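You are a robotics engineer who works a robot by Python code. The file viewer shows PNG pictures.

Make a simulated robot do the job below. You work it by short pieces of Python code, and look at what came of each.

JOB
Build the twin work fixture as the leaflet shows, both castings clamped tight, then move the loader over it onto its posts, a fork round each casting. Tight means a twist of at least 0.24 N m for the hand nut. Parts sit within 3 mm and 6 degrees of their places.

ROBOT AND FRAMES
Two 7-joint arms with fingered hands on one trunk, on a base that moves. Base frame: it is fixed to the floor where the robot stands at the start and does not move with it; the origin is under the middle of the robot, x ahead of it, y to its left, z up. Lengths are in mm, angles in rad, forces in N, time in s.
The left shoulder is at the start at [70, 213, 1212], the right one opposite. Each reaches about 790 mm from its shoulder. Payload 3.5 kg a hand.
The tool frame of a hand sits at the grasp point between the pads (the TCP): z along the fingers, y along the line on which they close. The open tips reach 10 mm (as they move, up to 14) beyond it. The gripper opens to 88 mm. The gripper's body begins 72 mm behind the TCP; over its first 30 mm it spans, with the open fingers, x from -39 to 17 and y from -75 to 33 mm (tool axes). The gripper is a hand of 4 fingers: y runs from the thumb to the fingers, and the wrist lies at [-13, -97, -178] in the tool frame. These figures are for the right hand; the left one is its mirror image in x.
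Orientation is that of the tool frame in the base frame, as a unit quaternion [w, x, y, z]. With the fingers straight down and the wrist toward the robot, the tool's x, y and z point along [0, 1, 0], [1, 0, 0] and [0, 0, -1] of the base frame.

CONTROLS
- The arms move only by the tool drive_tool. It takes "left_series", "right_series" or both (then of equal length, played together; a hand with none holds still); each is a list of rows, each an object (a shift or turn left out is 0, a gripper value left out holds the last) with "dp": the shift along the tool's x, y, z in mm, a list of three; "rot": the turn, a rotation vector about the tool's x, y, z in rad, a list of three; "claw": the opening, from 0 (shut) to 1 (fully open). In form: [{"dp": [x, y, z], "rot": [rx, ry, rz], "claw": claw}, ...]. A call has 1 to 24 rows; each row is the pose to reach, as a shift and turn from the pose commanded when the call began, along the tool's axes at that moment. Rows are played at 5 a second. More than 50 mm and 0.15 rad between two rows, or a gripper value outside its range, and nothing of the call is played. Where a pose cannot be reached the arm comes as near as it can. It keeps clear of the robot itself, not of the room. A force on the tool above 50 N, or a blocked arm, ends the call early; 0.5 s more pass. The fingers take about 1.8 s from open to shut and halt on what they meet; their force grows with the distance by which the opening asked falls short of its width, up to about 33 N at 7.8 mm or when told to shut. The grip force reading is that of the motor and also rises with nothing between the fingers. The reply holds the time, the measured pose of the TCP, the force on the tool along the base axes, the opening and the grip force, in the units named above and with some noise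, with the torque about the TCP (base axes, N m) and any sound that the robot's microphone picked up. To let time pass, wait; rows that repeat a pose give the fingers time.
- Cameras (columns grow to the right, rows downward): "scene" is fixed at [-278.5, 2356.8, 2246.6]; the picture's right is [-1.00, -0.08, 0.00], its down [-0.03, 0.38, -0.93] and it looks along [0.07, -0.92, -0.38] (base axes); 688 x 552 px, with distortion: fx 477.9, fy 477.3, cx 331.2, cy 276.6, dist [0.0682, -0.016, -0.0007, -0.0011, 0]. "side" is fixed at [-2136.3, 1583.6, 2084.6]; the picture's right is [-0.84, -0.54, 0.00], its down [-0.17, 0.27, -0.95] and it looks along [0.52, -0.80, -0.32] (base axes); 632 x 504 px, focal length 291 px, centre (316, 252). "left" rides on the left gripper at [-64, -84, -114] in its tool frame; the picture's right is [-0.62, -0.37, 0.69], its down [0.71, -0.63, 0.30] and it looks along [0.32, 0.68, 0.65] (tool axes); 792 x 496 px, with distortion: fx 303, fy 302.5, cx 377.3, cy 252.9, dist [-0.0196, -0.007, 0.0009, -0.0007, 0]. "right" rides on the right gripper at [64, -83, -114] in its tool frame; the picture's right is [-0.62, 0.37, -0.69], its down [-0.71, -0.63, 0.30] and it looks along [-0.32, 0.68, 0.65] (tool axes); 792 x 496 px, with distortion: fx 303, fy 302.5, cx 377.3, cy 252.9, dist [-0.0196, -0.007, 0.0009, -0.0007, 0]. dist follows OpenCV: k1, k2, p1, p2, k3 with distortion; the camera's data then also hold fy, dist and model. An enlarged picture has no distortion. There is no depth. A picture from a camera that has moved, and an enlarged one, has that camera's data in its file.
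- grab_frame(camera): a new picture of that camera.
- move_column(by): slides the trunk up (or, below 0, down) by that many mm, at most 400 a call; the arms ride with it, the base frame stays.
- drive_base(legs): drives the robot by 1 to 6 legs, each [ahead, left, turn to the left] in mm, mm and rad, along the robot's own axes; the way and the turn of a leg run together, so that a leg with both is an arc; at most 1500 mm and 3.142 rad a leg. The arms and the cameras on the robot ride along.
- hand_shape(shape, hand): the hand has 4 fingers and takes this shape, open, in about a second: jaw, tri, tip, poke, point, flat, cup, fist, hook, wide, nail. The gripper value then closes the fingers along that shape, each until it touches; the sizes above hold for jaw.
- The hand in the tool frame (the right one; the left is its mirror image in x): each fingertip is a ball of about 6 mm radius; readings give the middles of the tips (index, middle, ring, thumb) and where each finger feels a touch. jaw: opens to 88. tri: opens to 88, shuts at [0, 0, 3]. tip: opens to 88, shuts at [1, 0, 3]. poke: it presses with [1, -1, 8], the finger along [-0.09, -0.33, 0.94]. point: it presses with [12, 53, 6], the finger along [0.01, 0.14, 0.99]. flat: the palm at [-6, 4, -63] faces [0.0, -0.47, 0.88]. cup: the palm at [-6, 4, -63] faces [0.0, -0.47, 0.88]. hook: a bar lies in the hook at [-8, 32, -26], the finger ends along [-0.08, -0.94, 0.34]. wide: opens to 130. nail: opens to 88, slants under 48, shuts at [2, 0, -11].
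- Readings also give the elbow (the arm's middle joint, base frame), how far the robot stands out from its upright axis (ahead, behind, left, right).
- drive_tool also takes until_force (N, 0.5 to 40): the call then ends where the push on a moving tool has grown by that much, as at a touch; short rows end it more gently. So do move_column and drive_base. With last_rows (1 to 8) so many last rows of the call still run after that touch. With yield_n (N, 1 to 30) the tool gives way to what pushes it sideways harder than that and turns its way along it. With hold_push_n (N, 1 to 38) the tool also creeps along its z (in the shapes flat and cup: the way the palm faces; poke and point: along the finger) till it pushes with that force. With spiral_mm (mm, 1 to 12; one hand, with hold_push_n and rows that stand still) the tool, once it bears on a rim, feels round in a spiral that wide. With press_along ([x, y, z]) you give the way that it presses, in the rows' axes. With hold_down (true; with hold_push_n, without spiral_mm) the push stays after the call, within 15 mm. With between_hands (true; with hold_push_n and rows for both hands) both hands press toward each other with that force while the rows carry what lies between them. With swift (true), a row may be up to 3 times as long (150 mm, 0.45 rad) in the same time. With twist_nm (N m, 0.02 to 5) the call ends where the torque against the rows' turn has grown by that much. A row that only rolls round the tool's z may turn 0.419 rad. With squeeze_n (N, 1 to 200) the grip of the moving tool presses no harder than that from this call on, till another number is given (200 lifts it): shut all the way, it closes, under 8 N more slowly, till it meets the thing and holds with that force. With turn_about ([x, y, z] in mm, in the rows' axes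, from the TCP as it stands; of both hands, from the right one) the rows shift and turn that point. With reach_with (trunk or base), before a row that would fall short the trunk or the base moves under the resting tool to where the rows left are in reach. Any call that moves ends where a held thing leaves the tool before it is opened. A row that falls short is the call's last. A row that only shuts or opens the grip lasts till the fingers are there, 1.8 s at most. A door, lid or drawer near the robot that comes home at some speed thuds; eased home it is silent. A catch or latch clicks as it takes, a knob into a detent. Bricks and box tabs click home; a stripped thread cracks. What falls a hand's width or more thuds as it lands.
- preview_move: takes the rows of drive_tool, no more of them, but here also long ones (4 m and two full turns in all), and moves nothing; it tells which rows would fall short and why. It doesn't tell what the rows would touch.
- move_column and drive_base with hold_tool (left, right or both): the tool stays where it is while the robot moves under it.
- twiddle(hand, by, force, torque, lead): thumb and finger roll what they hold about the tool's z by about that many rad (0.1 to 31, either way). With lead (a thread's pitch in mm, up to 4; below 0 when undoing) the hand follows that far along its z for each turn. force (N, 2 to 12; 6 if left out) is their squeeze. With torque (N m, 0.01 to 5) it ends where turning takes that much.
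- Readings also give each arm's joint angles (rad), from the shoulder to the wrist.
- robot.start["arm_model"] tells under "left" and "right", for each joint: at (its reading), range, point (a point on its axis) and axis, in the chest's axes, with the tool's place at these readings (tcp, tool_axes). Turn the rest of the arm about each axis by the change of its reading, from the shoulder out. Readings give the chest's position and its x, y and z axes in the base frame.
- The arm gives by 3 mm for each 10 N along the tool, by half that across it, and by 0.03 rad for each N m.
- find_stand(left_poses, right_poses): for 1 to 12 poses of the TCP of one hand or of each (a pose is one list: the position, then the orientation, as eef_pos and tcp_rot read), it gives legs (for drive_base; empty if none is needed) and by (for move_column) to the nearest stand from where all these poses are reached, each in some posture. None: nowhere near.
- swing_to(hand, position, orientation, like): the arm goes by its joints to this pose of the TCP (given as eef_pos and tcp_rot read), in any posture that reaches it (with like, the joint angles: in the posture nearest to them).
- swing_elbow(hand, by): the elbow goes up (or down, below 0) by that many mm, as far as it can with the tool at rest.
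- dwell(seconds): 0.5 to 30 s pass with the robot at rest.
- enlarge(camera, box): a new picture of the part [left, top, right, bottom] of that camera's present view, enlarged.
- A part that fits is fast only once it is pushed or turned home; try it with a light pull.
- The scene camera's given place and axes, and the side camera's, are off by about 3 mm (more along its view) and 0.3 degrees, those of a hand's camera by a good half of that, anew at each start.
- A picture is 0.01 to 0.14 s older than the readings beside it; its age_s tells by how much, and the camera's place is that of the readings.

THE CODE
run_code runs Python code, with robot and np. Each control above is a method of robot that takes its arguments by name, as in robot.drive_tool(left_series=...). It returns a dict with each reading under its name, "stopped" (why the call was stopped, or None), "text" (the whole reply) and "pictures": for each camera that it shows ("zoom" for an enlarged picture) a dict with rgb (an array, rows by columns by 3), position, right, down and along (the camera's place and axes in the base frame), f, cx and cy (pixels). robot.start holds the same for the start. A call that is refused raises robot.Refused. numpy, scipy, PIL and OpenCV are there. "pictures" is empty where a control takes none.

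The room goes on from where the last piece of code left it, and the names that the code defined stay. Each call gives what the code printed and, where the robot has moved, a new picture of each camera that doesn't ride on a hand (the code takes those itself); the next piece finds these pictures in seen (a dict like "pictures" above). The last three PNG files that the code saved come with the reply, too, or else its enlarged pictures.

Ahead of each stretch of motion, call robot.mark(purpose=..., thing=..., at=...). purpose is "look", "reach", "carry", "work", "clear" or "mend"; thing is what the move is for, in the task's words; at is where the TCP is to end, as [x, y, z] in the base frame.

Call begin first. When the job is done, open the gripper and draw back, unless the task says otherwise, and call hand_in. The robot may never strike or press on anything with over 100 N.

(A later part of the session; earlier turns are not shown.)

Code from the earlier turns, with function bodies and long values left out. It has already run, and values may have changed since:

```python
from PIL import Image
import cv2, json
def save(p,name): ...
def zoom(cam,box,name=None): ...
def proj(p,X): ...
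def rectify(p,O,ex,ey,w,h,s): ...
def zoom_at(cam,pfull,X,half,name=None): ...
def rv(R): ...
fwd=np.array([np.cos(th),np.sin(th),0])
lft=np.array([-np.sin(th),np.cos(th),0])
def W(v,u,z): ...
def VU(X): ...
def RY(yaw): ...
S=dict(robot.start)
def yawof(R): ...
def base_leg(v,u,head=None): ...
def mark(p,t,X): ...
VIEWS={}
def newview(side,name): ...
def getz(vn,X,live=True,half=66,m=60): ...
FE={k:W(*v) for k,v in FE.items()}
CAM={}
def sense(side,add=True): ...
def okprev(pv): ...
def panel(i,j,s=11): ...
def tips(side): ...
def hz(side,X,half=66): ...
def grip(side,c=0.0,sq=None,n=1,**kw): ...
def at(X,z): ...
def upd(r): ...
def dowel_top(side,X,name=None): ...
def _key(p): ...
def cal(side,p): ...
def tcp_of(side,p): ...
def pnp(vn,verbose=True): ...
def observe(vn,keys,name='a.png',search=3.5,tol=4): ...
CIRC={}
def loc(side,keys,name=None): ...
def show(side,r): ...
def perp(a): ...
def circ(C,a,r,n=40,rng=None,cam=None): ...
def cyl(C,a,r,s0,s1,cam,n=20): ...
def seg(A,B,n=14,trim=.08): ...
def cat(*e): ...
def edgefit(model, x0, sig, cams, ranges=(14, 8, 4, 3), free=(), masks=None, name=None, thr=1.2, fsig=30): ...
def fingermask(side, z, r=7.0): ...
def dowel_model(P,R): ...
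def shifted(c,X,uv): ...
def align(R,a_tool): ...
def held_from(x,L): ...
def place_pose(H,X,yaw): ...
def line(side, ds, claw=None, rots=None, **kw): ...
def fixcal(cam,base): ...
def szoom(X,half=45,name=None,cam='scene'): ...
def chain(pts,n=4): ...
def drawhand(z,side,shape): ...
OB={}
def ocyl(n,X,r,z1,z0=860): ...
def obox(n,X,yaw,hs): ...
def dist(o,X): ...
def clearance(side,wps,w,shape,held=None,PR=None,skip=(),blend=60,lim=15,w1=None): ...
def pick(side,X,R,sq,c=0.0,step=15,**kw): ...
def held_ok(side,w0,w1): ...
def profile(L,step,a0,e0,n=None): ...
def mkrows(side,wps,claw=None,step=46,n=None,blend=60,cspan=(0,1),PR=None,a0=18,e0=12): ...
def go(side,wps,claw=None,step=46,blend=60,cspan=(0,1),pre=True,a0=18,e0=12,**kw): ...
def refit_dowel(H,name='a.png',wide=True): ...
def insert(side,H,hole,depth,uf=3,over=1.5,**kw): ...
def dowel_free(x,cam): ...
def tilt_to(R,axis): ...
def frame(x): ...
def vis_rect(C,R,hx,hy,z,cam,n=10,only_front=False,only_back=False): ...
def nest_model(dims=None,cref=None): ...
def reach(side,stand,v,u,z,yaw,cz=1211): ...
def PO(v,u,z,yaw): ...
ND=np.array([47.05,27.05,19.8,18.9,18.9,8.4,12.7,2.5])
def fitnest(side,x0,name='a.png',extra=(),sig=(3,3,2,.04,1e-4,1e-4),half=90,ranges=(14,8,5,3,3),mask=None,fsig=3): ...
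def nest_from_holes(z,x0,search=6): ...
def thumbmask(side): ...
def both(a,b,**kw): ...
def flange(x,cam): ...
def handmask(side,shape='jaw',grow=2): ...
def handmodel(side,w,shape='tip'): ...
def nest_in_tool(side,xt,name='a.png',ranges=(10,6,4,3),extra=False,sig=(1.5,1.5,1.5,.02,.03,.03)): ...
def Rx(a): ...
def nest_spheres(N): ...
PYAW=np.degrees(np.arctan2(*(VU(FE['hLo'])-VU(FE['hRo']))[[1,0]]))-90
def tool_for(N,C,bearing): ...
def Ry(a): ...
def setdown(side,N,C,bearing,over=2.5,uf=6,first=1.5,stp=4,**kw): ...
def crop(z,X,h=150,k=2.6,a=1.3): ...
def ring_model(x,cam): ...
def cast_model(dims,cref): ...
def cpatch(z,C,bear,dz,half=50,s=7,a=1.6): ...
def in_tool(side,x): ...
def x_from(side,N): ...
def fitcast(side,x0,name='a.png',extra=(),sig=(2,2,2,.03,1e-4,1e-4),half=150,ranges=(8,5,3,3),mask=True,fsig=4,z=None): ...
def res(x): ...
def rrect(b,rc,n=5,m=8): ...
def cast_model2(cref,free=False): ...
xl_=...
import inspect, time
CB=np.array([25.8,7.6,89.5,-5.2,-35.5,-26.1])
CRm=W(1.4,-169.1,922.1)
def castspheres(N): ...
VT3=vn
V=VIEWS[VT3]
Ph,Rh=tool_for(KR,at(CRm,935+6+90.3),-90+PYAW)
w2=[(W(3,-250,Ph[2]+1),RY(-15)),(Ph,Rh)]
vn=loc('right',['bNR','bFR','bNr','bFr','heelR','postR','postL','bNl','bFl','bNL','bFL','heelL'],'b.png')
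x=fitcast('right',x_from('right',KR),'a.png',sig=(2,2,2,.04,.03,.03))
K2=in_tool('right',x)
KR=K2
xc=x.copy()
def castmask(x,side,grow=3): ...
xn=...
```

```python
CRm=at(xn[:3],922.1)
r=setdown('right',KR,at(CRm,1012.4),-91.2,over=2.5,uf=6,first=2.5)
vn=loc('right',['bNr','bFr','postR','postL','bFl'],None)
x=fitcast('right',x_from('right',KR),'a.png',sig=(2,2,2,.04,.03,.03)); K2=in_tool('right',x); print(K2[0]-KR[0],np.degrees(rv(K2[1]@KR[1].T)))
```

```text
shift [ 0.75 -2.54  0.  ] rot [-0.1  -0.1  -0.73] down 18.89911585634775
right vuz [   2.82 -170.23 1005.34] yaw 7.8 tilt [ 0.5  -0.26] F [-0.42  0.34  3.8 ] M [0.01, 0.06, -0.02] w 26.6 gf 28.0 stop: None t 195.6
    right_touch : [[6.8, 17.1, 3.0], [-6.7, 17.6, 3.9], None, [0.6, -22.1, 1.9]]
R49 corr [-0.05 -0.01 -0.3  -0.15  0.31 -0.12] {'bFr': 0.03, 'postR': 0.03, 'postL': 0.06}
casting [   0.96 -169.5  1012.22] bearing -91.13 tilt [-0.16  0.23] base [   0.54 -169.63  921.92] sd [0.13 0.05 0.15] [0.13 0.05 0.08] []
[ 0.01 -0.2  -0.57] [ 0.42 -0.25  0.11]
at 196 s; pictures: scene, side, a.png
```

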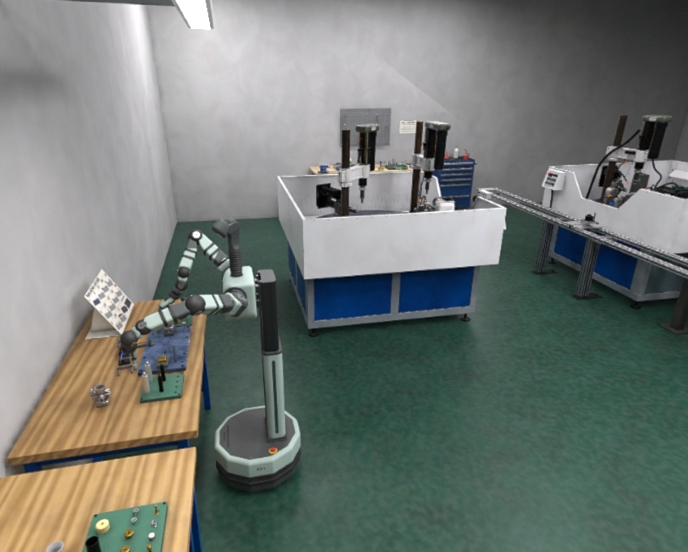

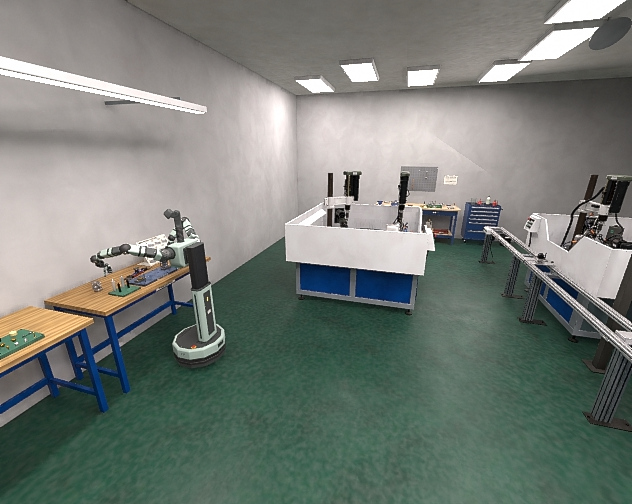

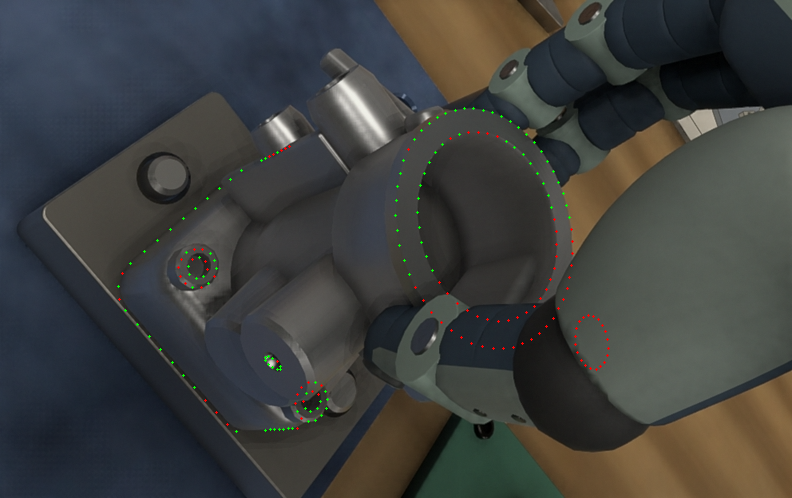

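```python
xR_seated=x.copy()
VT4=vn
for box in ([300,400,452,496],[290,370,422,453]): VIEWS[VT4]['zooms'].append(zoom('right',box))
V=VIEWS[VT3]; z=cal('right',V['full'])
im=rectify(z,W(70,-270,912),-lft,-fwd,220,200,4); 
for k in range(0,221,20): im[::3,min(k*4,im.shape[1]-1)]=(255,255,255)
for k in range(0,201,20): im[min(k*4,im.shape[0]-1),::3]=(255,255,255)
Image.fromarray(im).save('a.png')
for sv in(-300,-320,-340,-360,-380):
    print('pick',sv,[[reach('left',(sv,su),236.65,418.7,965,y) for y in(-85,-80,-70,-60)] for su in(-4,40,80)])
for sv in(-380,-400,-420,-435,-450,-470):
    print('place',sv,[[reach('left',(sv,su),4.9,166.6,z_,y) for y in(-5,0,10,20)] for su in(-4,40) for z_ in(1006,1026)])
```

```text
pick -300 [['0.62', '0.71', '0.88', '0.91'], ['0.78', '0.86', '0.91', '0.85'], ['0.90', '0.92', '0.87', '0.83']]
pick -320 [['0.43', '0.57', '0.78', '0.94'], ['0.70', '0.79', '0.96', '0.94'], ['0.83', '0.91', '0.95', '0.90']]
pick -340 [['  - ', '  - ', '0.55', '0.77'], ['0.53', '0.65', '0.83', '0.98'], ['0.74', '0.83', '1.00', '0.98']]
pick -360 [['  - ', '  - ', '  - ', '0.54'], ['  - ', '0.17', '0.62', '0.82'], ['0.51', '0.64', '0.83', '0.98']]
pick -380 [['  - ', '  - ', '  - ', '  - '], ['  - ', '  - ', '  - ', '0.61'], ['  - ', '  - ', '0.61', '0.81']]
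place -380 [['  - ', '  - ', '  - ', '  - '], ['  - ', '  - ', '  - ', '  - '], ['  - ', '  - ', '  - ', '0.04'], ['  - ', '  - ', '  - ', '0.04']]
place -400 [['0.03', '0.03', '0.04', '0.06'], ['0.02', '0.02', '0.03', '0.05'], ['0.06', '0.06', '0.08', '0.12'], ['0.05', '0.06', '0.08', '0.11']]
place -420 [['0.11', '0.11', '0.12', '0.14'], ['0.10', '0.10', '0.11', '0.14'], ['0.14', '0.14', '0.16', '0.20'], ['0.13', '0.14', '0.16', '0.19']]
place -435 [['0.17', '0.17', '0.18', '0.20'], ['0.16', '0.16', '0.17', '0.20'], ['0.20', '0.20', '0.22', '0.26'], ['0.19', '0.20', '0.22', '0.25']]
place -450 [['0.23', '0.23', '0.24', '0.27'], ['0.23', '0.22', '0.23', '0.26'], ['0.26', '0.26', '0.28', '0.32'], ['0.25', '0.26', '0.28', '0.31']]
place -470 [['0.31', '0.31', '0.32', '0.35'], ['0.31', '0.31', '0.32', '0.35'], ['0.34', '0.34', '0.37', '0.40'], ['0.34', '0.34', '0.36', '0.40']]
at 196 s; pictures: a.png
```

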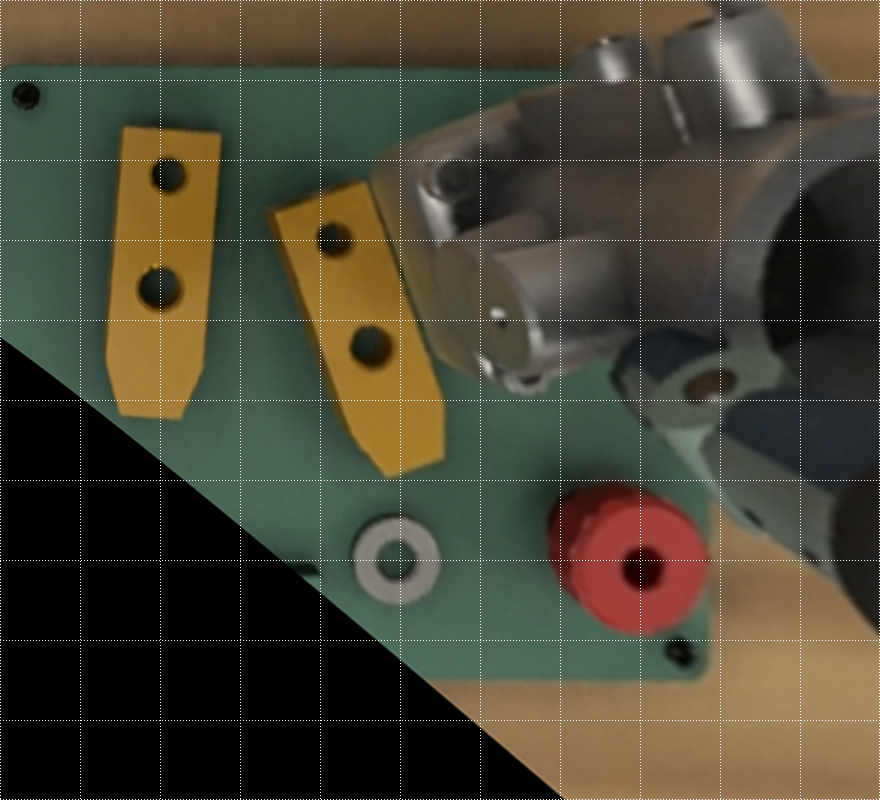

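```python
for sv in(-380,-400,-420,-440):
    for su in(80,120,160,200):
        print((sv,su),'pick',[reach('left',(sv,su),236.65,418.7,965,y) for y in(-80,-70,-60)],'place',[reach('left',(sv,su),4.9,166.6,1016,y) for y in(0,10,20)])
print(S['robot x, y, heading'],S['stands out'],S['chest position'],S['trunk travel left (down, up)'])
print(OB['bench'],OB['leaflet'])
```

```text
(-380, 80) pick ['  - ', '0.61', '0.81'] place ['0.04', '0.08', '0.12']
(-380, 120) pick ['0.57', '0.79', '0.95'] place ['0.13', '0.17', '0.22']
(-380, 160) pick ['0.73', '0.90', '1.00'] place ['0.23', '0.20', '0.14']
(-380, 200) pick ['0.83', '0.91', '0.96'] place ['0.18', '0.11', '0.05']
(-400, 80) pick ['  - ', '  - ', '0.58'] place ['0.12', '0.15', '0.19']
(-400, 120) pick ['  - ', '0.53', '0.76'] place ['0.20', '0.24', '0.27']
(-400, 160) pick ['0.41', '0.70', '0.88'] place ['0.30', '0.24', '0.17']
(-400, 200) pick ['0.58', '0.79', '0.90'] place ['0.21', '0.14', '0.07']
(-420, 80) pick ['  - ', '  - ', '  - '] place ['0.19', '0.22', '0.27']
(-420, 120) pick ['  - ', '  - ', '0.49'] place ['0.27', '0.31', '0.31']
(-420, 160) pick ['  - ', '0.33', '0.66'] place ['0.35', '0.27', '0.20']
(-420, 200) pick ['  - ', '0.53', '0.76'] place ['0.24', '0.17', '0.10']
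(-440, 80) pick ['  - ', '  - ', '  - '] place ['0.27', '0.30', '0.35']
(-440, 120) pick ['  - ', '  - ', '  - '] place ['0.35', '0.39', '0.33']
(-440, 160) pick ['  - ', '  - ', '0.16'] place ['0.38', '0.30', '0.23']
(-440, 200) pick ['  - ', '  - ', '0.47'] place ['0.27', '0.19', '0.12']
[370.1, 8.0, 0.298] [587.0, 265.0, 566.0, 409.0] [372.6, 12.2, 1217.1] [-782.0, 58.0]
('box', array([949.08, 191.81, 850.  ]), array([[ 0.96, -0.29,  0.  ],
       [ 0.29,  0.96,  0.  ],
       [ 0.  ,  0.  ,  1.  ]]), array([350., 700.,  28.])) ('box', array([1255.39, -175.68, 1014.98]), array([[ 0.29, -0.48,  0.83],
       [-0.96, -0.14,  0.25],
       [ 0.  , -0.87, -0.5 ]]), array([212., 152.,   3.]))
at 196 s; pictures: none, as the robot has not moved
```

```python
tasks=[('left','castPick',236.65,418.7,965,(-80,-72)),('left','castPlace',4.9,166.6,1016,(0,8)),
('left','heel1',-15,319,975,(-90,-60,-30,0,45,90)),('left','heel2',-14,407,975,(-90,-60,-30,0,45,90)),
('left','heelL',-87.8,167.9,985,(-90,-70,-45,45,70,90)),('left','heelR',92.8,-169.4,985,(-110,-90,-70,-45)),
('right','strapA',-2,-310,895,(-93,87)),('right','strapB',-18,-362,895,(-70,110)),
('right','strapL',-57.8,167.6,1010,(-90,90)),('right','strapR',62.8,-169.1,1010,(-90,90)),
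('right','wash',-75,-370,890,(-90,-45,0,45,90)),('right','studL',-57.8,167.6,1010,(20,45,60,90,120)),('right','studR',62.8,-169.1,1010,(-90,-45,0,45,90)),
('left','post',47,360,1000,(-90,-45,0,45)),('left','postL',3,54,1010,(-90,-60,-30,0)),('left','postR',2,-56,1010,(-90,-60,-30,0)),
('left','ldPick',210,2,940,(-50,-30,-10,10)),('left','ldPlace',2.6,-1,1060,(-60,-40,-20,0)),('right','ldPick',210,2,940,(-10,10,30,50)),('right','ldPlace',2.6,-1,1060,(0,20,40,60))]
for st in((-390,140),(-385,110),(-400,160)):
    print(st)
    for s_,n,v,u,z_,ys in tasks: print('  ',s_[0],n,{y:reach(s_,st,v,u,z_,y) for y in ys})
```

```text
(-390, 140)
   l castPick {-80: '0.51', -72: '0.71'}
   l castPlace {0: '0.21', 8: '0.25'}
   l heel1 {-90: '0.40', -60: '0.19', -30: '  - ', 0: '  - ', 45: '0.08', 90: '0.21'}
   l heel2 {-90: '0.43', -60: '0.32', -30: '0.11', 0: '  - ', 45: '  - ', 90: '0.19'}
   l heelL {-90: '0.12', -70: '  - ', -45: '  - ', 45: '0.02', 70: '0.02', 90: '0.02'}
   l heelR {-110: '  - ', -90: '  - ', -70: '  - ', -45: '  - '}
   r strapA {-93: '0.53', 87: '0.62'}
   r strapB {-70: '0.50', 110: '0.32'}
   r strapL {-90: '  - ', 90: '0.30'}
   r strapR {-90: '0.38', 90: '0.64'}
   r wash {-90: '0.43', -45: '0.34', 0: '0.36', 45: '0.31', 90: '0.41'}
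   r studL {20: '0.12', 45: '0.11', 60: '0.15', 90: '0.30', 120: '0.51'}
   r studR {-90: '0.38', -45: '0.32', 0: '0.30', 45: '0.56', 90: '0.64'}
   l post {-90: '0.58', -45: '0.36', 0: '0.16', 45: '0.27'}
   l postL {-90: '0.58', -60: '0.48', -30: '0.32', 0: '0.06'}
   l postR {-90: '0.26', -60: '0.21', -30: '0.02', 0: '  - '}
   l ldPick {-50: '0.17', -30: '0.11', -10: '0.02', 10: '0.02'}
   l ldPlace {-60: '0.40', -40: '0.28', -20: '0.13', 0: '0.02'}
   r ldPick {-10: '0.64', 10: '0.79', 30: '0.88', 50: '0.89'}
   r ldPlace {0: '  - ', 20: '0.02', 40: '0.10', 60: '0.21'}
(-385, 110)
   l castPick {-80: '0.41', -72: '0.65'}
   l castPlace {0: '0.12', 8: '0.15'}
   l heel1 {-90: '0.42', -60: '0.20', -30: '  - ', 0: '  - ', 45: '0.02', 90: '0.22'}
   l heel2 {-90: '0.42', -60: '0.37', -30: '0.16', 0: '  - ', 45: '  - ', 90: '0.19'}
   l heelL {-90: '0.07', -70: '  - ', -45: '  - ', 45: '0.03', 70: '0.04', 90: '0.07'}
   l heelR {-110: '  - ', -90: '  - ', -70: '  - ', -45: '  - '}
   r strapA {-93: '0.51', 87: '0.63'}
   r strapB {-70: '0.41', 110: '0.32'}
   r strapL {-90: '  - ', 90: '0.35'}
   r strapR {-90: '0.36', 90: '0.70'}
   r wash {-90: '0.34', -45: '0.24', 0: '0.36', 45: '0.29', 90: '0.42'}
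   r studL {20: '0.21', 45: '0.17', 60: '0.20', 90: '0.35', 120: '0.55'}
   r studR {-90: '0.36', -45: '0.29', 0: '0.24', 45: '0.48', 90: '0.70'}
   l post {-90: '0.53', -45: '0.39', 0: '0.15', 45: '0.23'}
   l postL {-90: '0.55', -60: '0.39', -30: '0.34', 0: '0.12'}
   l postR {-90: '0.35', -60: '0.29', -30: '0.09', 0: '  - '}
   l ldPick {-50: '0.29', -30: '0.23', -10: '0.11', 10: '0.02'}
   l ldPlace {-60: '0.49', -40: '0.37', -20: '0.21', 0: '0.05'}
   r ldPick {-10: '0.56', 10: '0.72', 30: '0.81', 50: '0.84'}
   r ldPlace {0: '0.02', 20: '0.02', 40: '0.08', 60: '0.19'}
(-400, 160)
   l castPick {-80: '0.41', -72: '0.65'}
   l castPlace {0: '0.30', 8: '0.25'}
   l heel1 {-90: '0.40', -60: '0.21', -30: '0.04', 0: '  - ', 45: '0.15', 90: '0.18'}
   l heel2 {-90: '0.46', -60: '0.32', -30: '0.12', 0: '  - ', 45: '0.05', 90: '0.17'}
   l heelL {-90: '0.18', -70: '0.06', -45: '  - ', 45: '0.02', 70: '  - ', 90: '  - '}
   l heelR {-110: '  - ', -90: '  - ', -70: '  - ', -45: '  - '}
   r strapA {-93: '0.54', 87: '0.64'}
   r strapB {-70: '0.58', 110: '0.35'}
   r strapL {-90: '  - ', 90: '0.30'}
   r strapR {-90: '0.39', 90: '0.58'}
   r wash {-90: '0.51', -45: '0.39', 0: '0.36', 45: '0.32', 90: '0.41'}
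   r studL {20: '0.09', 45: '0.09', 60: '0.14', 90: '0.30', 120: '0.51'}
   r studR {-90: '0.39', -45: '0.36', 0: '0.37', 45: '0.63', 90: '0.58'}
   l post {-90: '0.63', -45: '0.36', 0: '0.19', 45: '0.28'}
   l postL {-90: '0.52', -60: '0.47', -30: '0.27', 0: '0.02'}
   l postR {-90: '0.20', -60: '0.15', -30: '0.02', 0: '  - '}
   l ldPick {-50: '0.03', -30: '  - ', -10: '0.02', 10: '  - '}
   l ldPlace {-60: '0.34', -40: '0.23', -20: '0.08', 0: '  - '}
   r ldPick {-10: '0.68', 10: '0.82', 30: '0.90', 50: '0.91'}
   r ldPlace {0: '0.03', 20: '0.05', 40: '0.14', 60: '0.26'}
at 196 s; pictures: none, as the robot has not moved
```

```python
def castob(name,x):
    C,Rc=frame(x); b=np.degrees(x[3])
    ocyl(name,C,22,C[2],C[2]-90); obox(name+'_base',C+[0,0,-75],b,[26,26,15]); obox(name+'_blk',C+Rc@[29,3,-25],b,[12,13,25]); obox(name+'_spg',C+Rc@[0,30,-43.8],b,[12.2,12.5,12.2]); obox(name+'_cyl',C+Rc@[-5,-26,-36],b,[10,10,20]); obox(name+'_pins',C+Rc@[-30,0,-40],b,[14,12,24])
castob('castR',xR_seated)
P,R=sense('right')
Pw=W(-60,-395,1060); Rw=RY(-70)
wps=[(P+[0,0,50],R,25),(Pw,Rw)]
clearance('right',wps,54,'tri',lim=20)
rows=[{'claw':0.6}]+mkrows('right',wps,a0=10)
print(len(rows),robot.preview_move(right_series=rows)['text'])
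mark('clear','right casting',Pw)
r=upd(robot.drive_tool(right_series=rows)); show('right',r)
save(CAM['right'],'a.png')
z=szoom(at(CRm,965),30,'b.png')
```

```text
clearance {'studR': (10.8, '0%', [-8, 38, -12]), 'castR': (1.1, '0%', [2, -33, -9]), 'castR_blk': (14.6, '0%', [-23, 14, -29]), 'castR_spg': (16.4, '0%', [7, 32, 2]), 'castR_cyl': (0.2, '0%', [0, -32, 2]), 'castR_pins': (16.4, '0%', [7, 32, 2])}
15 every row is in reach
right fingertips at the last pose, as now bent (base frame): [[878.0, -261.0, 1055.0], [865.0, -270.0, 1055.0], [841.0, -259.0, 1114.0], [845.0, -228.0, 1056.0]]
right vuz [ -58.78 -393.94 1057.  ] yaw -70.2 tilt [0.26 0.2 ] F [ 0.52 -0.68 -0.3 ] M [0.04, 0.01, 0.03] w 52.5 gf 0.0 stop: None t 200.8
at 201 s; pictures: scene, side, a.png, b.png
```

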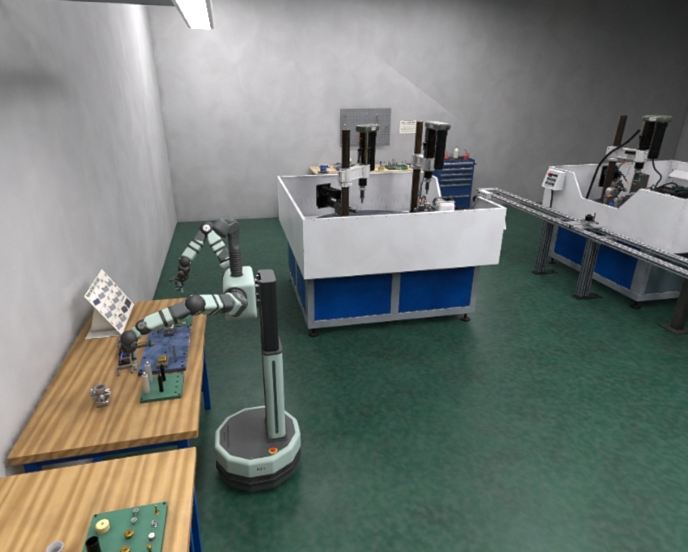

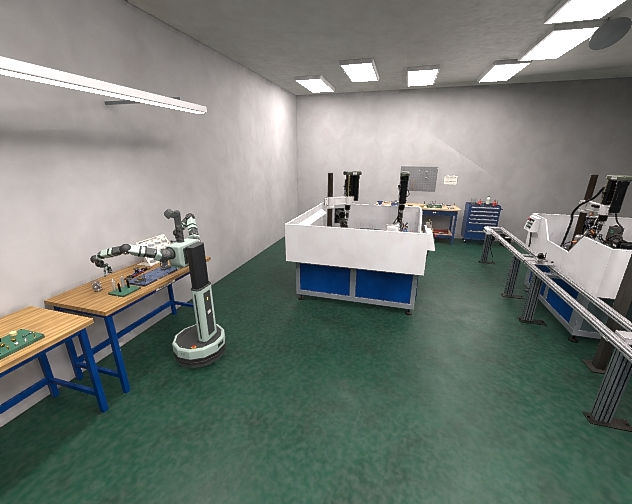

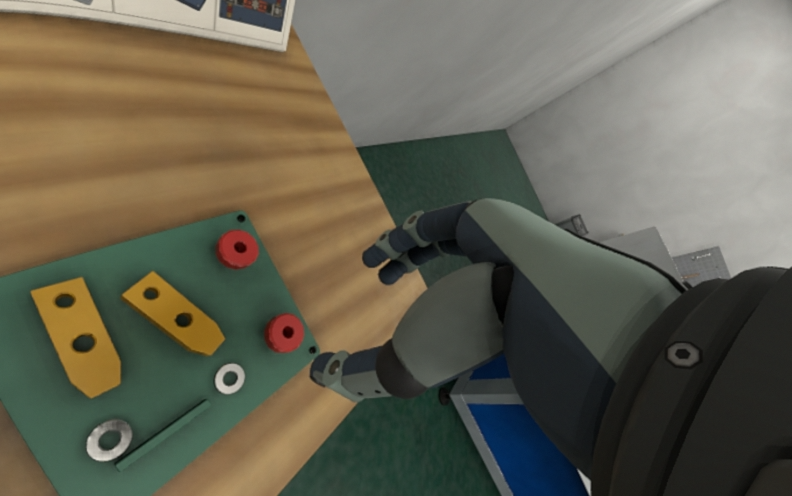

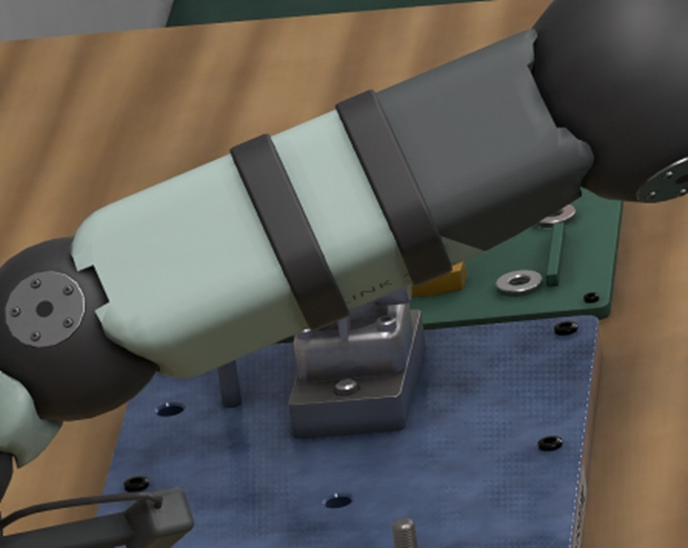

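```python
VT5='T5'; V=newview('right',VT5)
for c in [(65,305),(85,345),(90,375),(152,293),(185,322),(205,338),(238,245),(286,332),(230,378),(108,440),(240,220),(310,345)]:
    V['zooms'].append(zoom('right',[max(0,c[0]-66),c[1]-41,max(0,c[0]-66)+132,c[1]+42]))
V['zooms'].append(zoom('right',[0,255,240,405])); V['zooms'].append(zoom('right',[90,255,270,368]))
CLk=W(236.65,418.7,970.6)
mark('reach','left casting',at(CLk,965))
r=upd(robot.drive_base(legs=[base_leg(-392,145)])); print(r['stopped'],S['robot x, y, heading'],VU(np.array([*S['robot x, y, heading'][:2],0])))
r=upd(robot.hand_shape(shape='tri',hand='left')); show('left',r)
save(CAM['left'],'a.png')
```

```text
None [381.5, 166.8, 0.296] [-394.62  143.84    0.  ]
left vuz [ 148.36  554.47 1061.88] yaw -70.1 tilt [ 0.49 -0.13] F [ 0.32 -0.31  0.7 ] M [0.0, -0.05, 0.03] w 87.8 gf 0.1 stop: None t 203.8
at 204 s; pictures: scene, side, a.png
```

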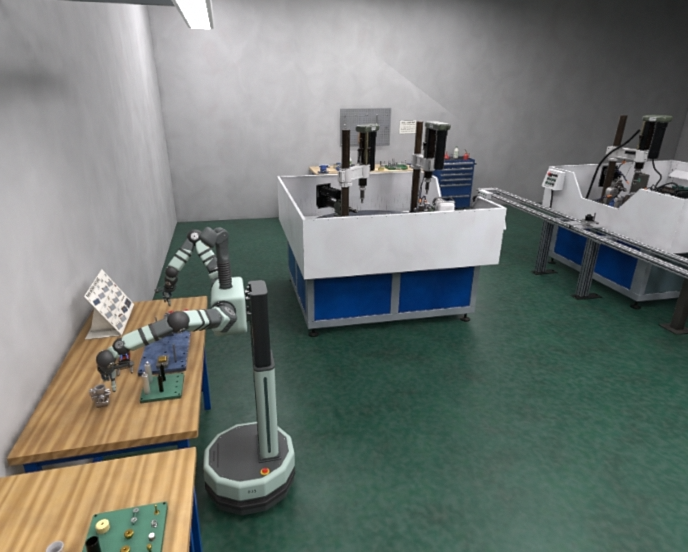

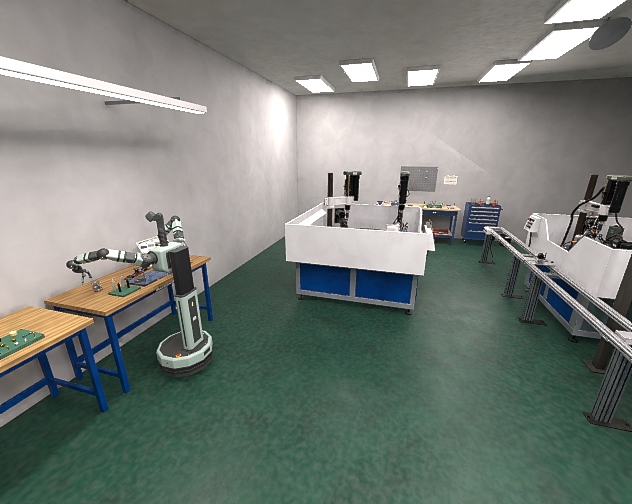

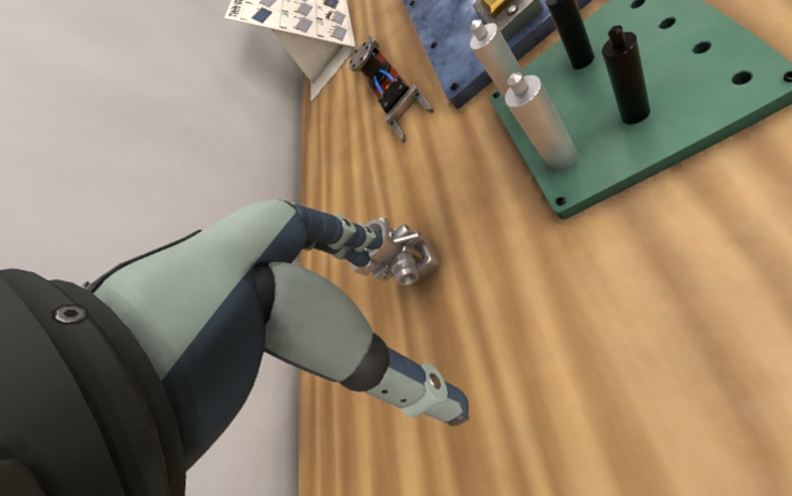

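```python
VT6='T6'; V=newview('left',VT6)
for box in ([440,5,572,88],[470,60,640,175],[560,10,720,130],[500,0,660,100],[490,160,622,243]): V['zooms'].append(zoom('left',box))
print(xl_, VU(xl_[:3]))
Ph=at(CLk,993); Rh=RY(-72)
wps=[(at(CLk,1020)+lft*10,Rh,40),(Ph,Rh)]
clearance('left',wps,88,'tri',w1=60,lim=20)
r=go('left',wps,claw=60/88)
x=fitcast('left',np.array([*xl_[:4],0,0]),'a.png',sig=(3,3,1,.04,1e-4,1e-4),half=140,ranges=(14,8,5,3,3)); xl2=x.copy()
```

```text
[903.35 615.93 970.6    0.16  -0.    -0.    25.89   8.07  90.31  -5.   -35.   -26.  ] [236.65 418.69 970.6 ]
clearance {'castL': (13.5, '100%', [-7, 36, 2])}
left vuz [235.18 418.49 991.04] yaw -72.1 tilt [-0.2  -0.24] F [-1.13 -0.28  0.9 ] M [-0.04, 0.02, -0.01] w 58.1 gf 0.0 stop: None t 206.4
casting [236.51 418.67 971.35] bearing 9.53 tilt [-0.  0.] base [236.5  418.67 881.05] sd [0.07 0.03 0.12] [0.11 0.01 0.01] []
at 206 s; pictures: scene, side, a.png
```

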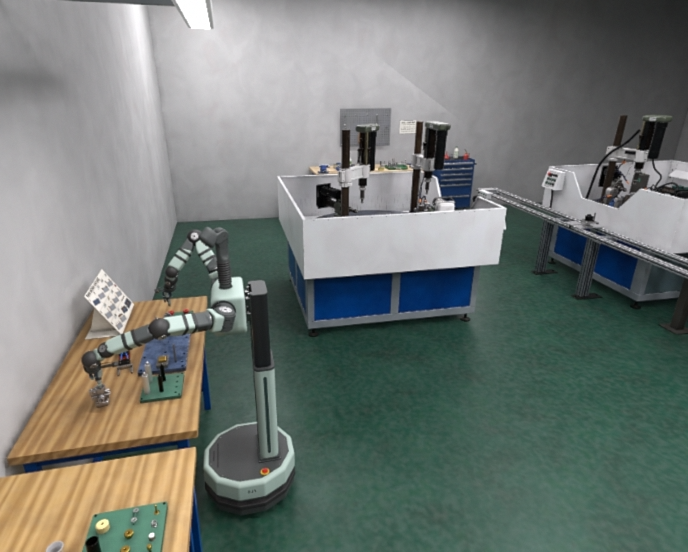

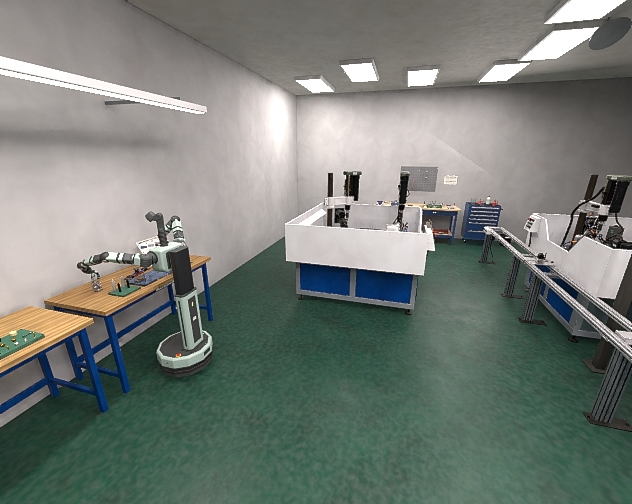

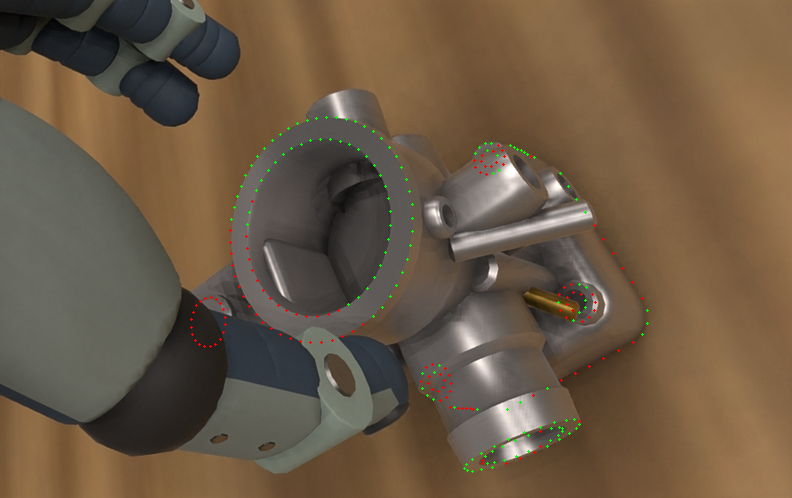

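```python
Rp=RY(-72); Pp=xl2[:3]+Rp@[0,0.8,6.0]
r=pick('left',Pp,Rp,28,step=12)
print(S.get('left_touch'),S['left_fingertips'])
x=fitcast('left',np.array([*xl2[:4],0,0]),'a.png',sig=(2,2,1,.04,.02,.02),half=150); KL=in_tool('left',x); print(KL)
```

```text
left vuz [237.1  418.92 966.11] yaw -71.7 tilt [0.14 0.19] F [-0.26  0.18  0.4 ] M [0.0, 0.01, 0.02] w 35.2 gf 19.3 stop: None t 208.9
    left_touch : [[-4.7, 18.2, 3.2], [5.7, 17.2, 2.5], None, [-0.2, -22.5, 1.9]]
[[-4.7, 18.2, 3.2], [5.7, 17.2, 2.5], None, [-0.2, -22.5, 1.9]] [[-7.0, 22.6, 2.6], [7.5, 21.6, 3.3], [20.3, -5.7, -46.1], [0.0, -26.4, 1.3]]
casting [236.36 420.42 970.54] bearing 10.25 tilt [-1.21 -0.93] base [237.2  418.16 880.27] sd [0.13 0.07 0.2 ] [0.15 0.08 0.07] []
(array([-0.21, -1.66, -4.43]), array([[ 0.99,  0.14,  0.  ],
       [ 0.14, -0.99, -0.03],
       [-0.  ,  0.03, -1.  ]]))
at 209 s; pictures: scene, side, a.png
```

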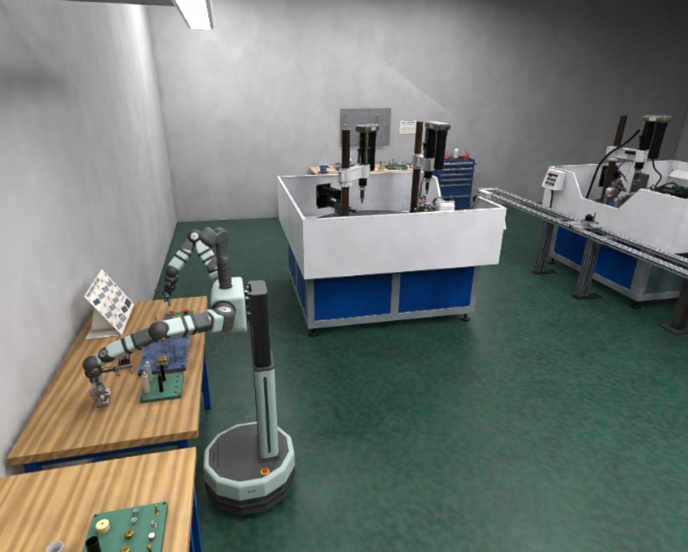

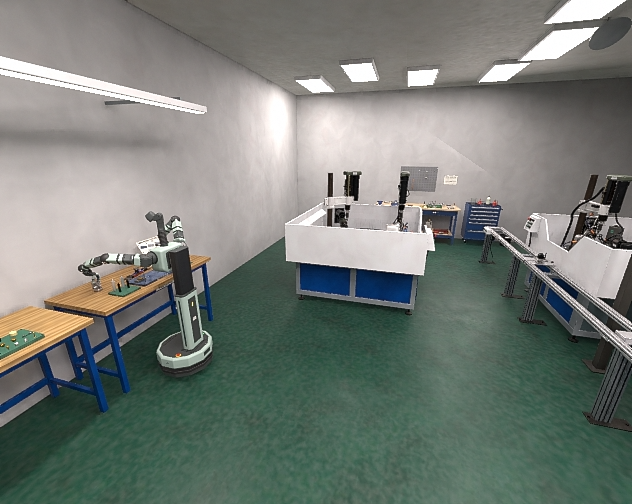

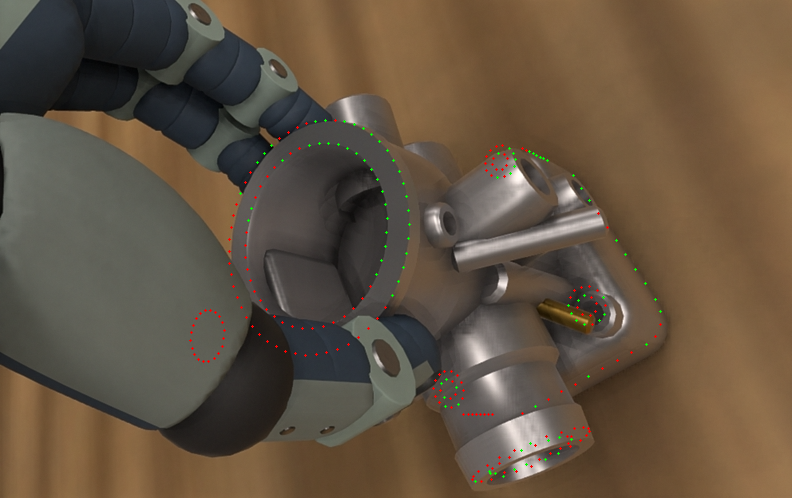

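```python
best=None
for tl in([0,0],[.03,0],[-.03,0],[0,.03],[0,-.03],[-.04,-.04],[.04,.04],[.04,-.04],[-.04,.04]):
    x0=np.array([*x[:3],xl2[3],*tl]); xx=fitcast('left',x0,'t.png',sig=(3,3,2,.06,.06,.06),half=150,ranges=(14,8,5,3,3),z=fitcast.z)
    im=np.array(Image.open('t.png')); g=int(((im[...,0]==0)&(im[...,1]==255)&(im[...,2]==0)).sum()); print(g)
    if best is None or g>best[0]: best=(g,xx,im)
Image.fromarray(best[2]).save('a.png'); x=best[1]; KL=in_tool('left',x); print(KL)
```

```text
casting [235.89 421.01 971.13] bearing 9.89 tilt [ 0.39 -0.25] base [236.45 421.47 880.84] sd [0.09 0.05 0.12] [0.11 0.07 0.06] []
670
casting [235.9  421.03 971.14] bearing 9.99 tilt [ 0.41 -0.25] base [236.46 421.52 880.84] sd [0.08 0.05 0.12] [0.11 0.06 0.06] []
660
casting [235.57 421.44 971.68] bearing 9.17 tilt [-0.52 -0.47] base [236.03 420.44 881.39] sd [0.1  0.06 0.14] [0.11 0.07 0.07] []
565
casting [235.57 421.37 971.56] bearing 9.69 tilt [-0.47  0.21] base [235.03 420.76 881.26] sd [0.09 0.06 0.13] [0.11 0.07 0.07] []
660
casting [235.79 421.15 971.34] bearing 10.13 tilt [ 0.25 -0.44] base [236.57 421.32 881.04] sd [0.09 0.06 0.13] [0.12 0.07 0.07] []
650
casting [237.44 419.48 968.49] bearing 10.58 tilt [-1.29 -0.65] base [237.82 417.23 878.21] sd [0.12 0.08 0.16] [0.13 0.08 0.07] []
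540
casting [235.84 420.99 971.15] bearing 8.47 tilt [0.81 0.09] base [236.09 422.26 880.86] sd [0.1  0.07 0.14] [0.13 0.08 0.07] []
535
casting [236.49 420.54 970.89] bearing 9.16 tilt [ 1.86 -2.83] base [241.62 422.03 880.74] sd [0.12 0.07 0.18] [0.12 0.08 0.08] []
525
casting [235.62 421.16 971.05] bearing 10.30 tilt [-1.25  1.48] base [232.81 419.97 880.8 ] sd [0.11 0.07 0.15] [0.14 0.07 0.08] []
540
(array([-0.48, -2.37, -5.02]), array([[ 0.99,  0.15, -0.  ],
       [ 0.15, -0.99,  0.  ],
       [-0.  , -0.  , -1.  ]]))
at 209 s; pictures: t.png, a.png
```

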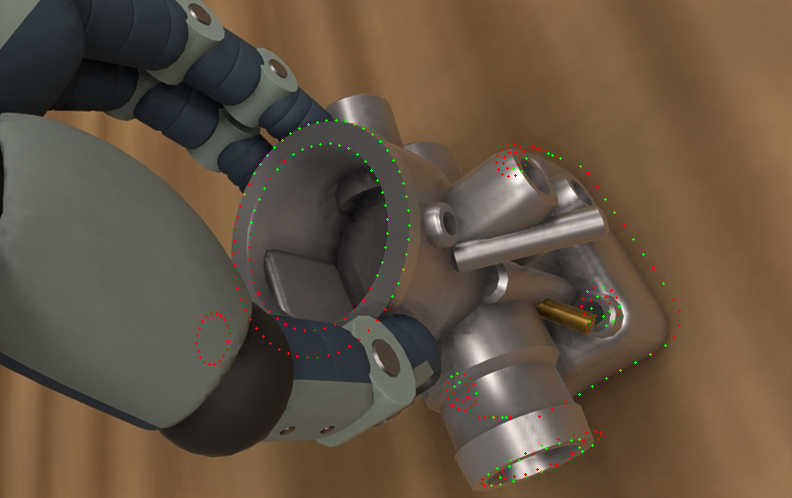

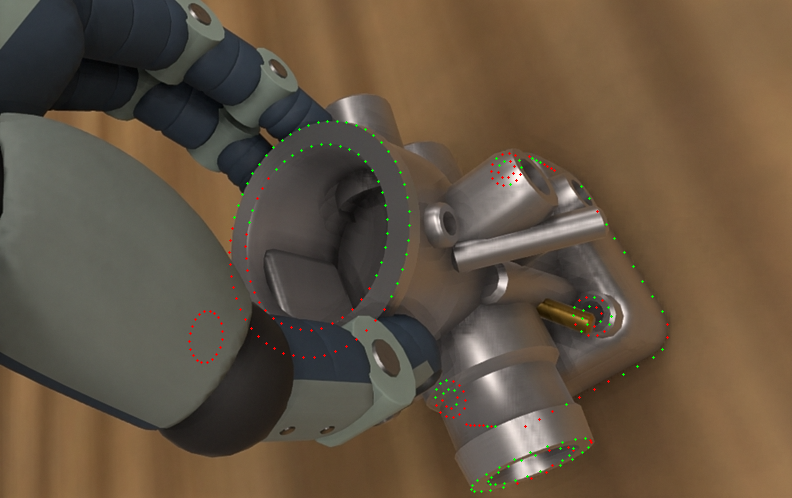

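```python
CLm=W(4.8,166.7,922.1)
Ph,Rh=tool_for(KL,at(CLm,935+6+90.3),90.3); print(VU(Ph),yawof(Rh))
P,R=sense('left')
Pm=W(165,305,1018); Rm=RY(-38)
w1=[(P+[0,0,22],R,14),(Pm,Rm)]
w2=[(W(75,205,Ph[2]+1),RY(-8)),(Ph,Rh)]
clearance('left',w1,40,'tri',held=castspheres(KL),skip=('castL',),lim=35)
clearance('left',w2,40,'tri',held=castspheres(KL),skip=('castL',),PR=(Pm,Rm),lim=35)
r1=mkrows('left',w1,step=13,a0=2,e0=5); r2=mkrows('left',w2,step=15,a0=3,e0=3,PR=(Pm,Rm)); print(len(r1),len(r2))
allr=mkrows('left',w1+w2,step=46); pv=robot.preview_move(left_series=allr); print(pv['text'])
if okprev(pv):
    mark('carry','left casting',Ph-[0,0,19])
    r=go('left',w1,step=13,a0=2,e0=5)
    x=fitcast('left',x_from('left',KL),'a.png',sig=(2,2,2,.04,.03,.03)); K2=in_tool('left',x); print(K2[0]-KL[0],np.degrees(rv(K2[1]@KL[1].T)))
```

```text
[   7.08  167.51 1026.28] 8.711464146771103
clearance {'bench': (2.4, '0%', 'held')}
clearance {'nestL': (18.8, '100%', 'held'), 'bossL': (5.8, '100%', 'held'), 'd1': (14.6, '91%', 'held'), 'd2': (17.2, '100%', 'held'), 'studL': (13.1, '100%', 'held')}
20 22
every row is in reach
left fingertips at the last pose, as now bent (base frame): [[781.0, 311.0, 1024.0], [774.0, 323.0, 1024.0], [743.0, 324.0, 1074.0], [734.0, 296.0, 1025.0]]
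left vuz [ 164.75  302.98 1018.8 ] yaw -38.3 tilt [-0.11 -0.14] F [-0.44 -0.07 -2.6 ] M [0.0, 0.0, -0.02] w 29.4 gf 28.1 stop: None t 213.3
    left_touch : [[-5.4, 18.5, 3.4], [7.5, 18.0, 3.3], None, [1.5, -21.9, 2.6]]
casting [ 162.05  304.7  1025.25] bearing 43.19 tilt [-0.22 -1.9 ] base [164.82 303.48 935.  ] sd [0.1  0.06 0.13] [0.12 0.06 0.08] []
[ 0.13 -0.81 -1.43] [-1.88  0.43  0.1 ]
at 213 s; pictures: scene, side, a.png
```

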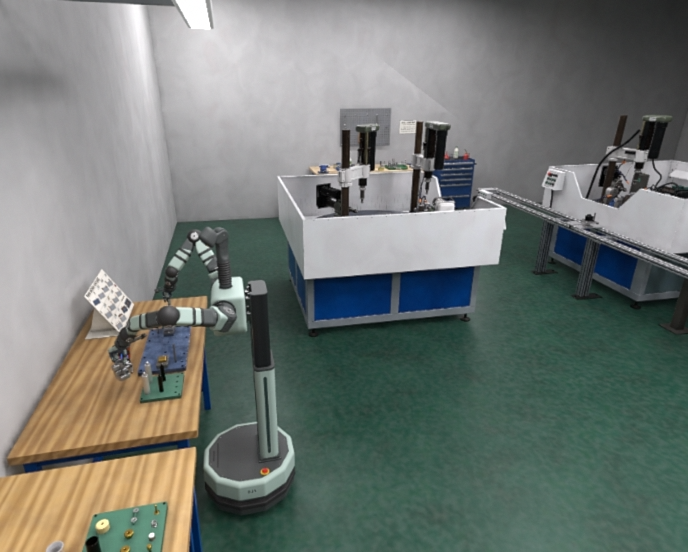

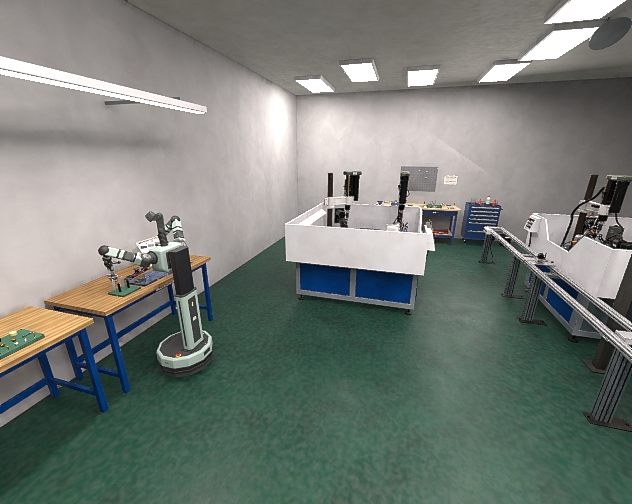

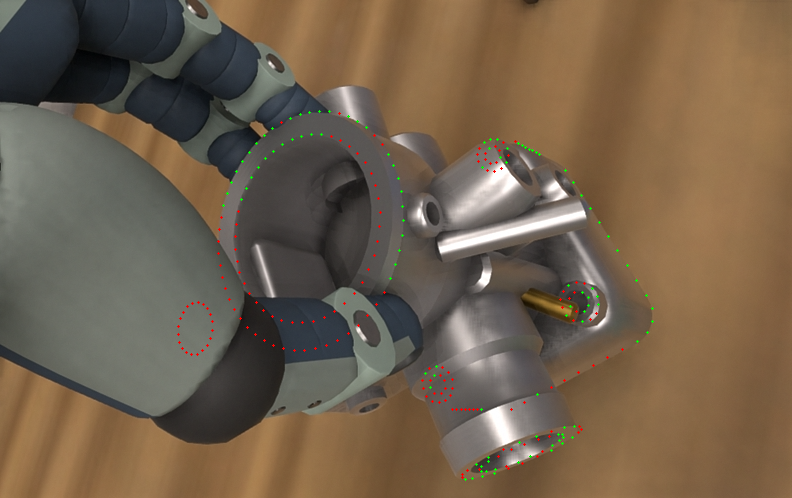

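```python
import io,contextlib
def bestcast(side,x0,name='a.png',n=14,z=None,amp=(1.8,1.8,1.2,.02,.025,.025),half=150):
    rng=np.random.default_rng(1); out=[]
    sense(side); z=hz(side,np.array(x0[:3])-[0,0,28],half) if z is None else z
    for i in range(n):
        xs=np.array(x0)+(rng.normal(size=6)*amp if i else 0)
        with contextlib.redirect_stdout(io.StringIO()): xx=fitcast(side,xs,'/tmp/t.png',sig=(3,3,2,.06,.06,.06),ranges=(10,6,4,3,3),z=z)
        im=np.array(Image.open('/tmp/t.png')); g=int(((im[...,0]==0)&(im[...,1]==255)&(im[...,2]==0)).sum()); out.append((g,xx,im))
    out.sort(key=lambda o:-o[0])
    for g,xx,_ in out[:4]:
        C,R=frame(xx); print(g,VU(C),'b %.2f'%np.degrees(xx[3]),'tilt',np.degrees(xx[4:6]),'base',VU(C+R@[0,0,-90.3]))
    Image.fromarray(out[0][2]).save(name); bestcast.z=z; return out[0][1]
x=bestcast('left',x); K2=in_tool('left',x); print(K2[0],K2[0]-KL[0],np.degrees(rv(K2[1]@KL[1].T)))
```

```text
575 [ 162.01  304.81 1025.27] b 43.20 tilt [-0.34 -2.03] base [164.9  303.36 935.03]
565 [ 162.04  304.79 1025.25] b 43.26 tilt [-0.3  -1.98] base [164.88 303.42 935.  ]
550 [ 162.02  304.8  1025.28] b 43.22 tilt [-0.31 -1.99] base [164.87 303.4  935.04]
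540 [ 165.9   304.58 1022.74] b 40.75 tilt [ 1.5  -0.17] base [166.85 306.76 932.48]
[-0.28 -3.28 -6.47] [ 0.2  -0.91 -1.45] [-2.04  0.36  0.09]
at 213 s; pictures: t.png, a.png
```

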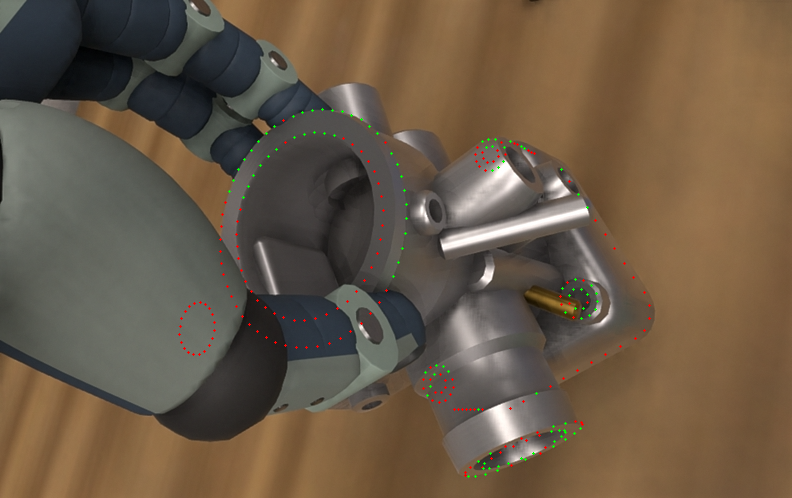

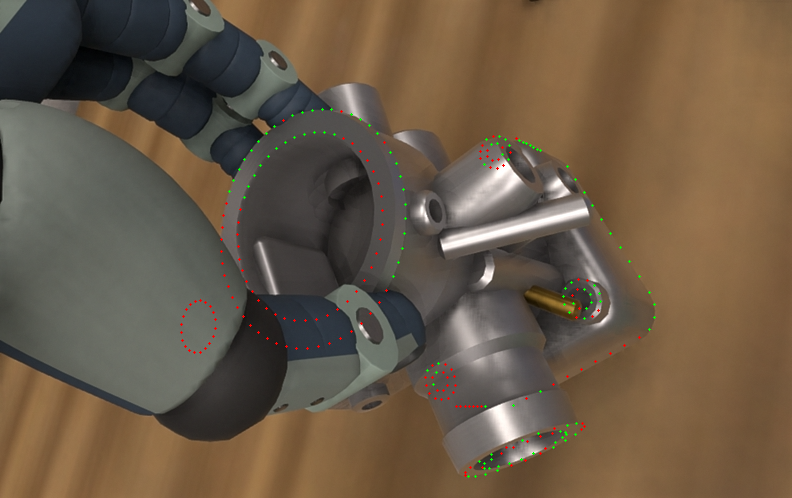

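```python
def cast_model3(cref):
    C0,R0=cref
    def m(x,cam):
        C,R=frame(x); a=R[:,2]; dc=R0.T@(cam-C0); d=CB
        e=[circ(C,a,21.9,40,rng=(50,310),cam=cam),circ(C,a,17.3,70)]
        c=C+R@[-19.55,19.55,-61]; e+=[circ(c,a,4,18)]
        P0,N0=rrect(25.6,6); P_,N_=rrect(d[0],d[1]); fr=((dc[:2]-P0)*N0).sum(1)>.15*np.hypot(dc[0],dc[1]); fr&=~((P0[:,1]>20)&(P0[:,0]>-14))
        X=np.c_[P_,np.full(len(P_),-d[2])][fr]; Tn=np.c_[-N_[:,1],N_[:,0],0*N_[:,0]][fr]; e.append((C+X@R.T,Tn@R.T))
        e+=[circ(C+R@[0,42.5,-43.8],R[:,1],12.2,24),circ(C+R@[0,42.5,-43.8],R[:,1],8.6,20)]
        return cat(*e)
    return m
cm2=cast_model2; cast_model2=cast_model3
x0=x.copy(); x0[:3]+=CAM['left']['right']*-1.3
x=bestcast('left',x0,n=20); K2=in_tool('left',x); print(K2[0],K2[0]-KL[0],np.degrees(rv(K2[1]@KL[1].T)))
z=bestcast.z; im=cv2.convertScaleAbs(z['rgb'].astype(np.uint8),alpha=2.2,beta=-70); Image.fromarray(cv2.resize(im[60:496,180:700],None,fx=2,fy=2,interpolation=cv2.INTER_CUBIC)).save('b.png')
```

```text
575 [ 164.6   304.86 1023.94] b 43.79 tilt [-0.09 -0.25] base [164.93 304.61 933.64]
560 [ 164.61  304.87 1023.94] b 43.78 tilt [-0.1  -0.24] base [164.92 304.6  933.64]
545 [ 164.66  304.77 1023.83] b 43.23 tilt [-0.36  0.12] base [164.31 304.28 933.53]
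545 [ 164.6   304.82 1023.91] b 43.28 tilt [-0.41  0.01] base [164.4  304.21 933.61]
[ 1.37 -1.28 -5.14] [ 1.84  1.1  -0.12] [-0.29 -0.06 -0.5 ]
at 213 s; pictures: t.png, a.png, b.png
```

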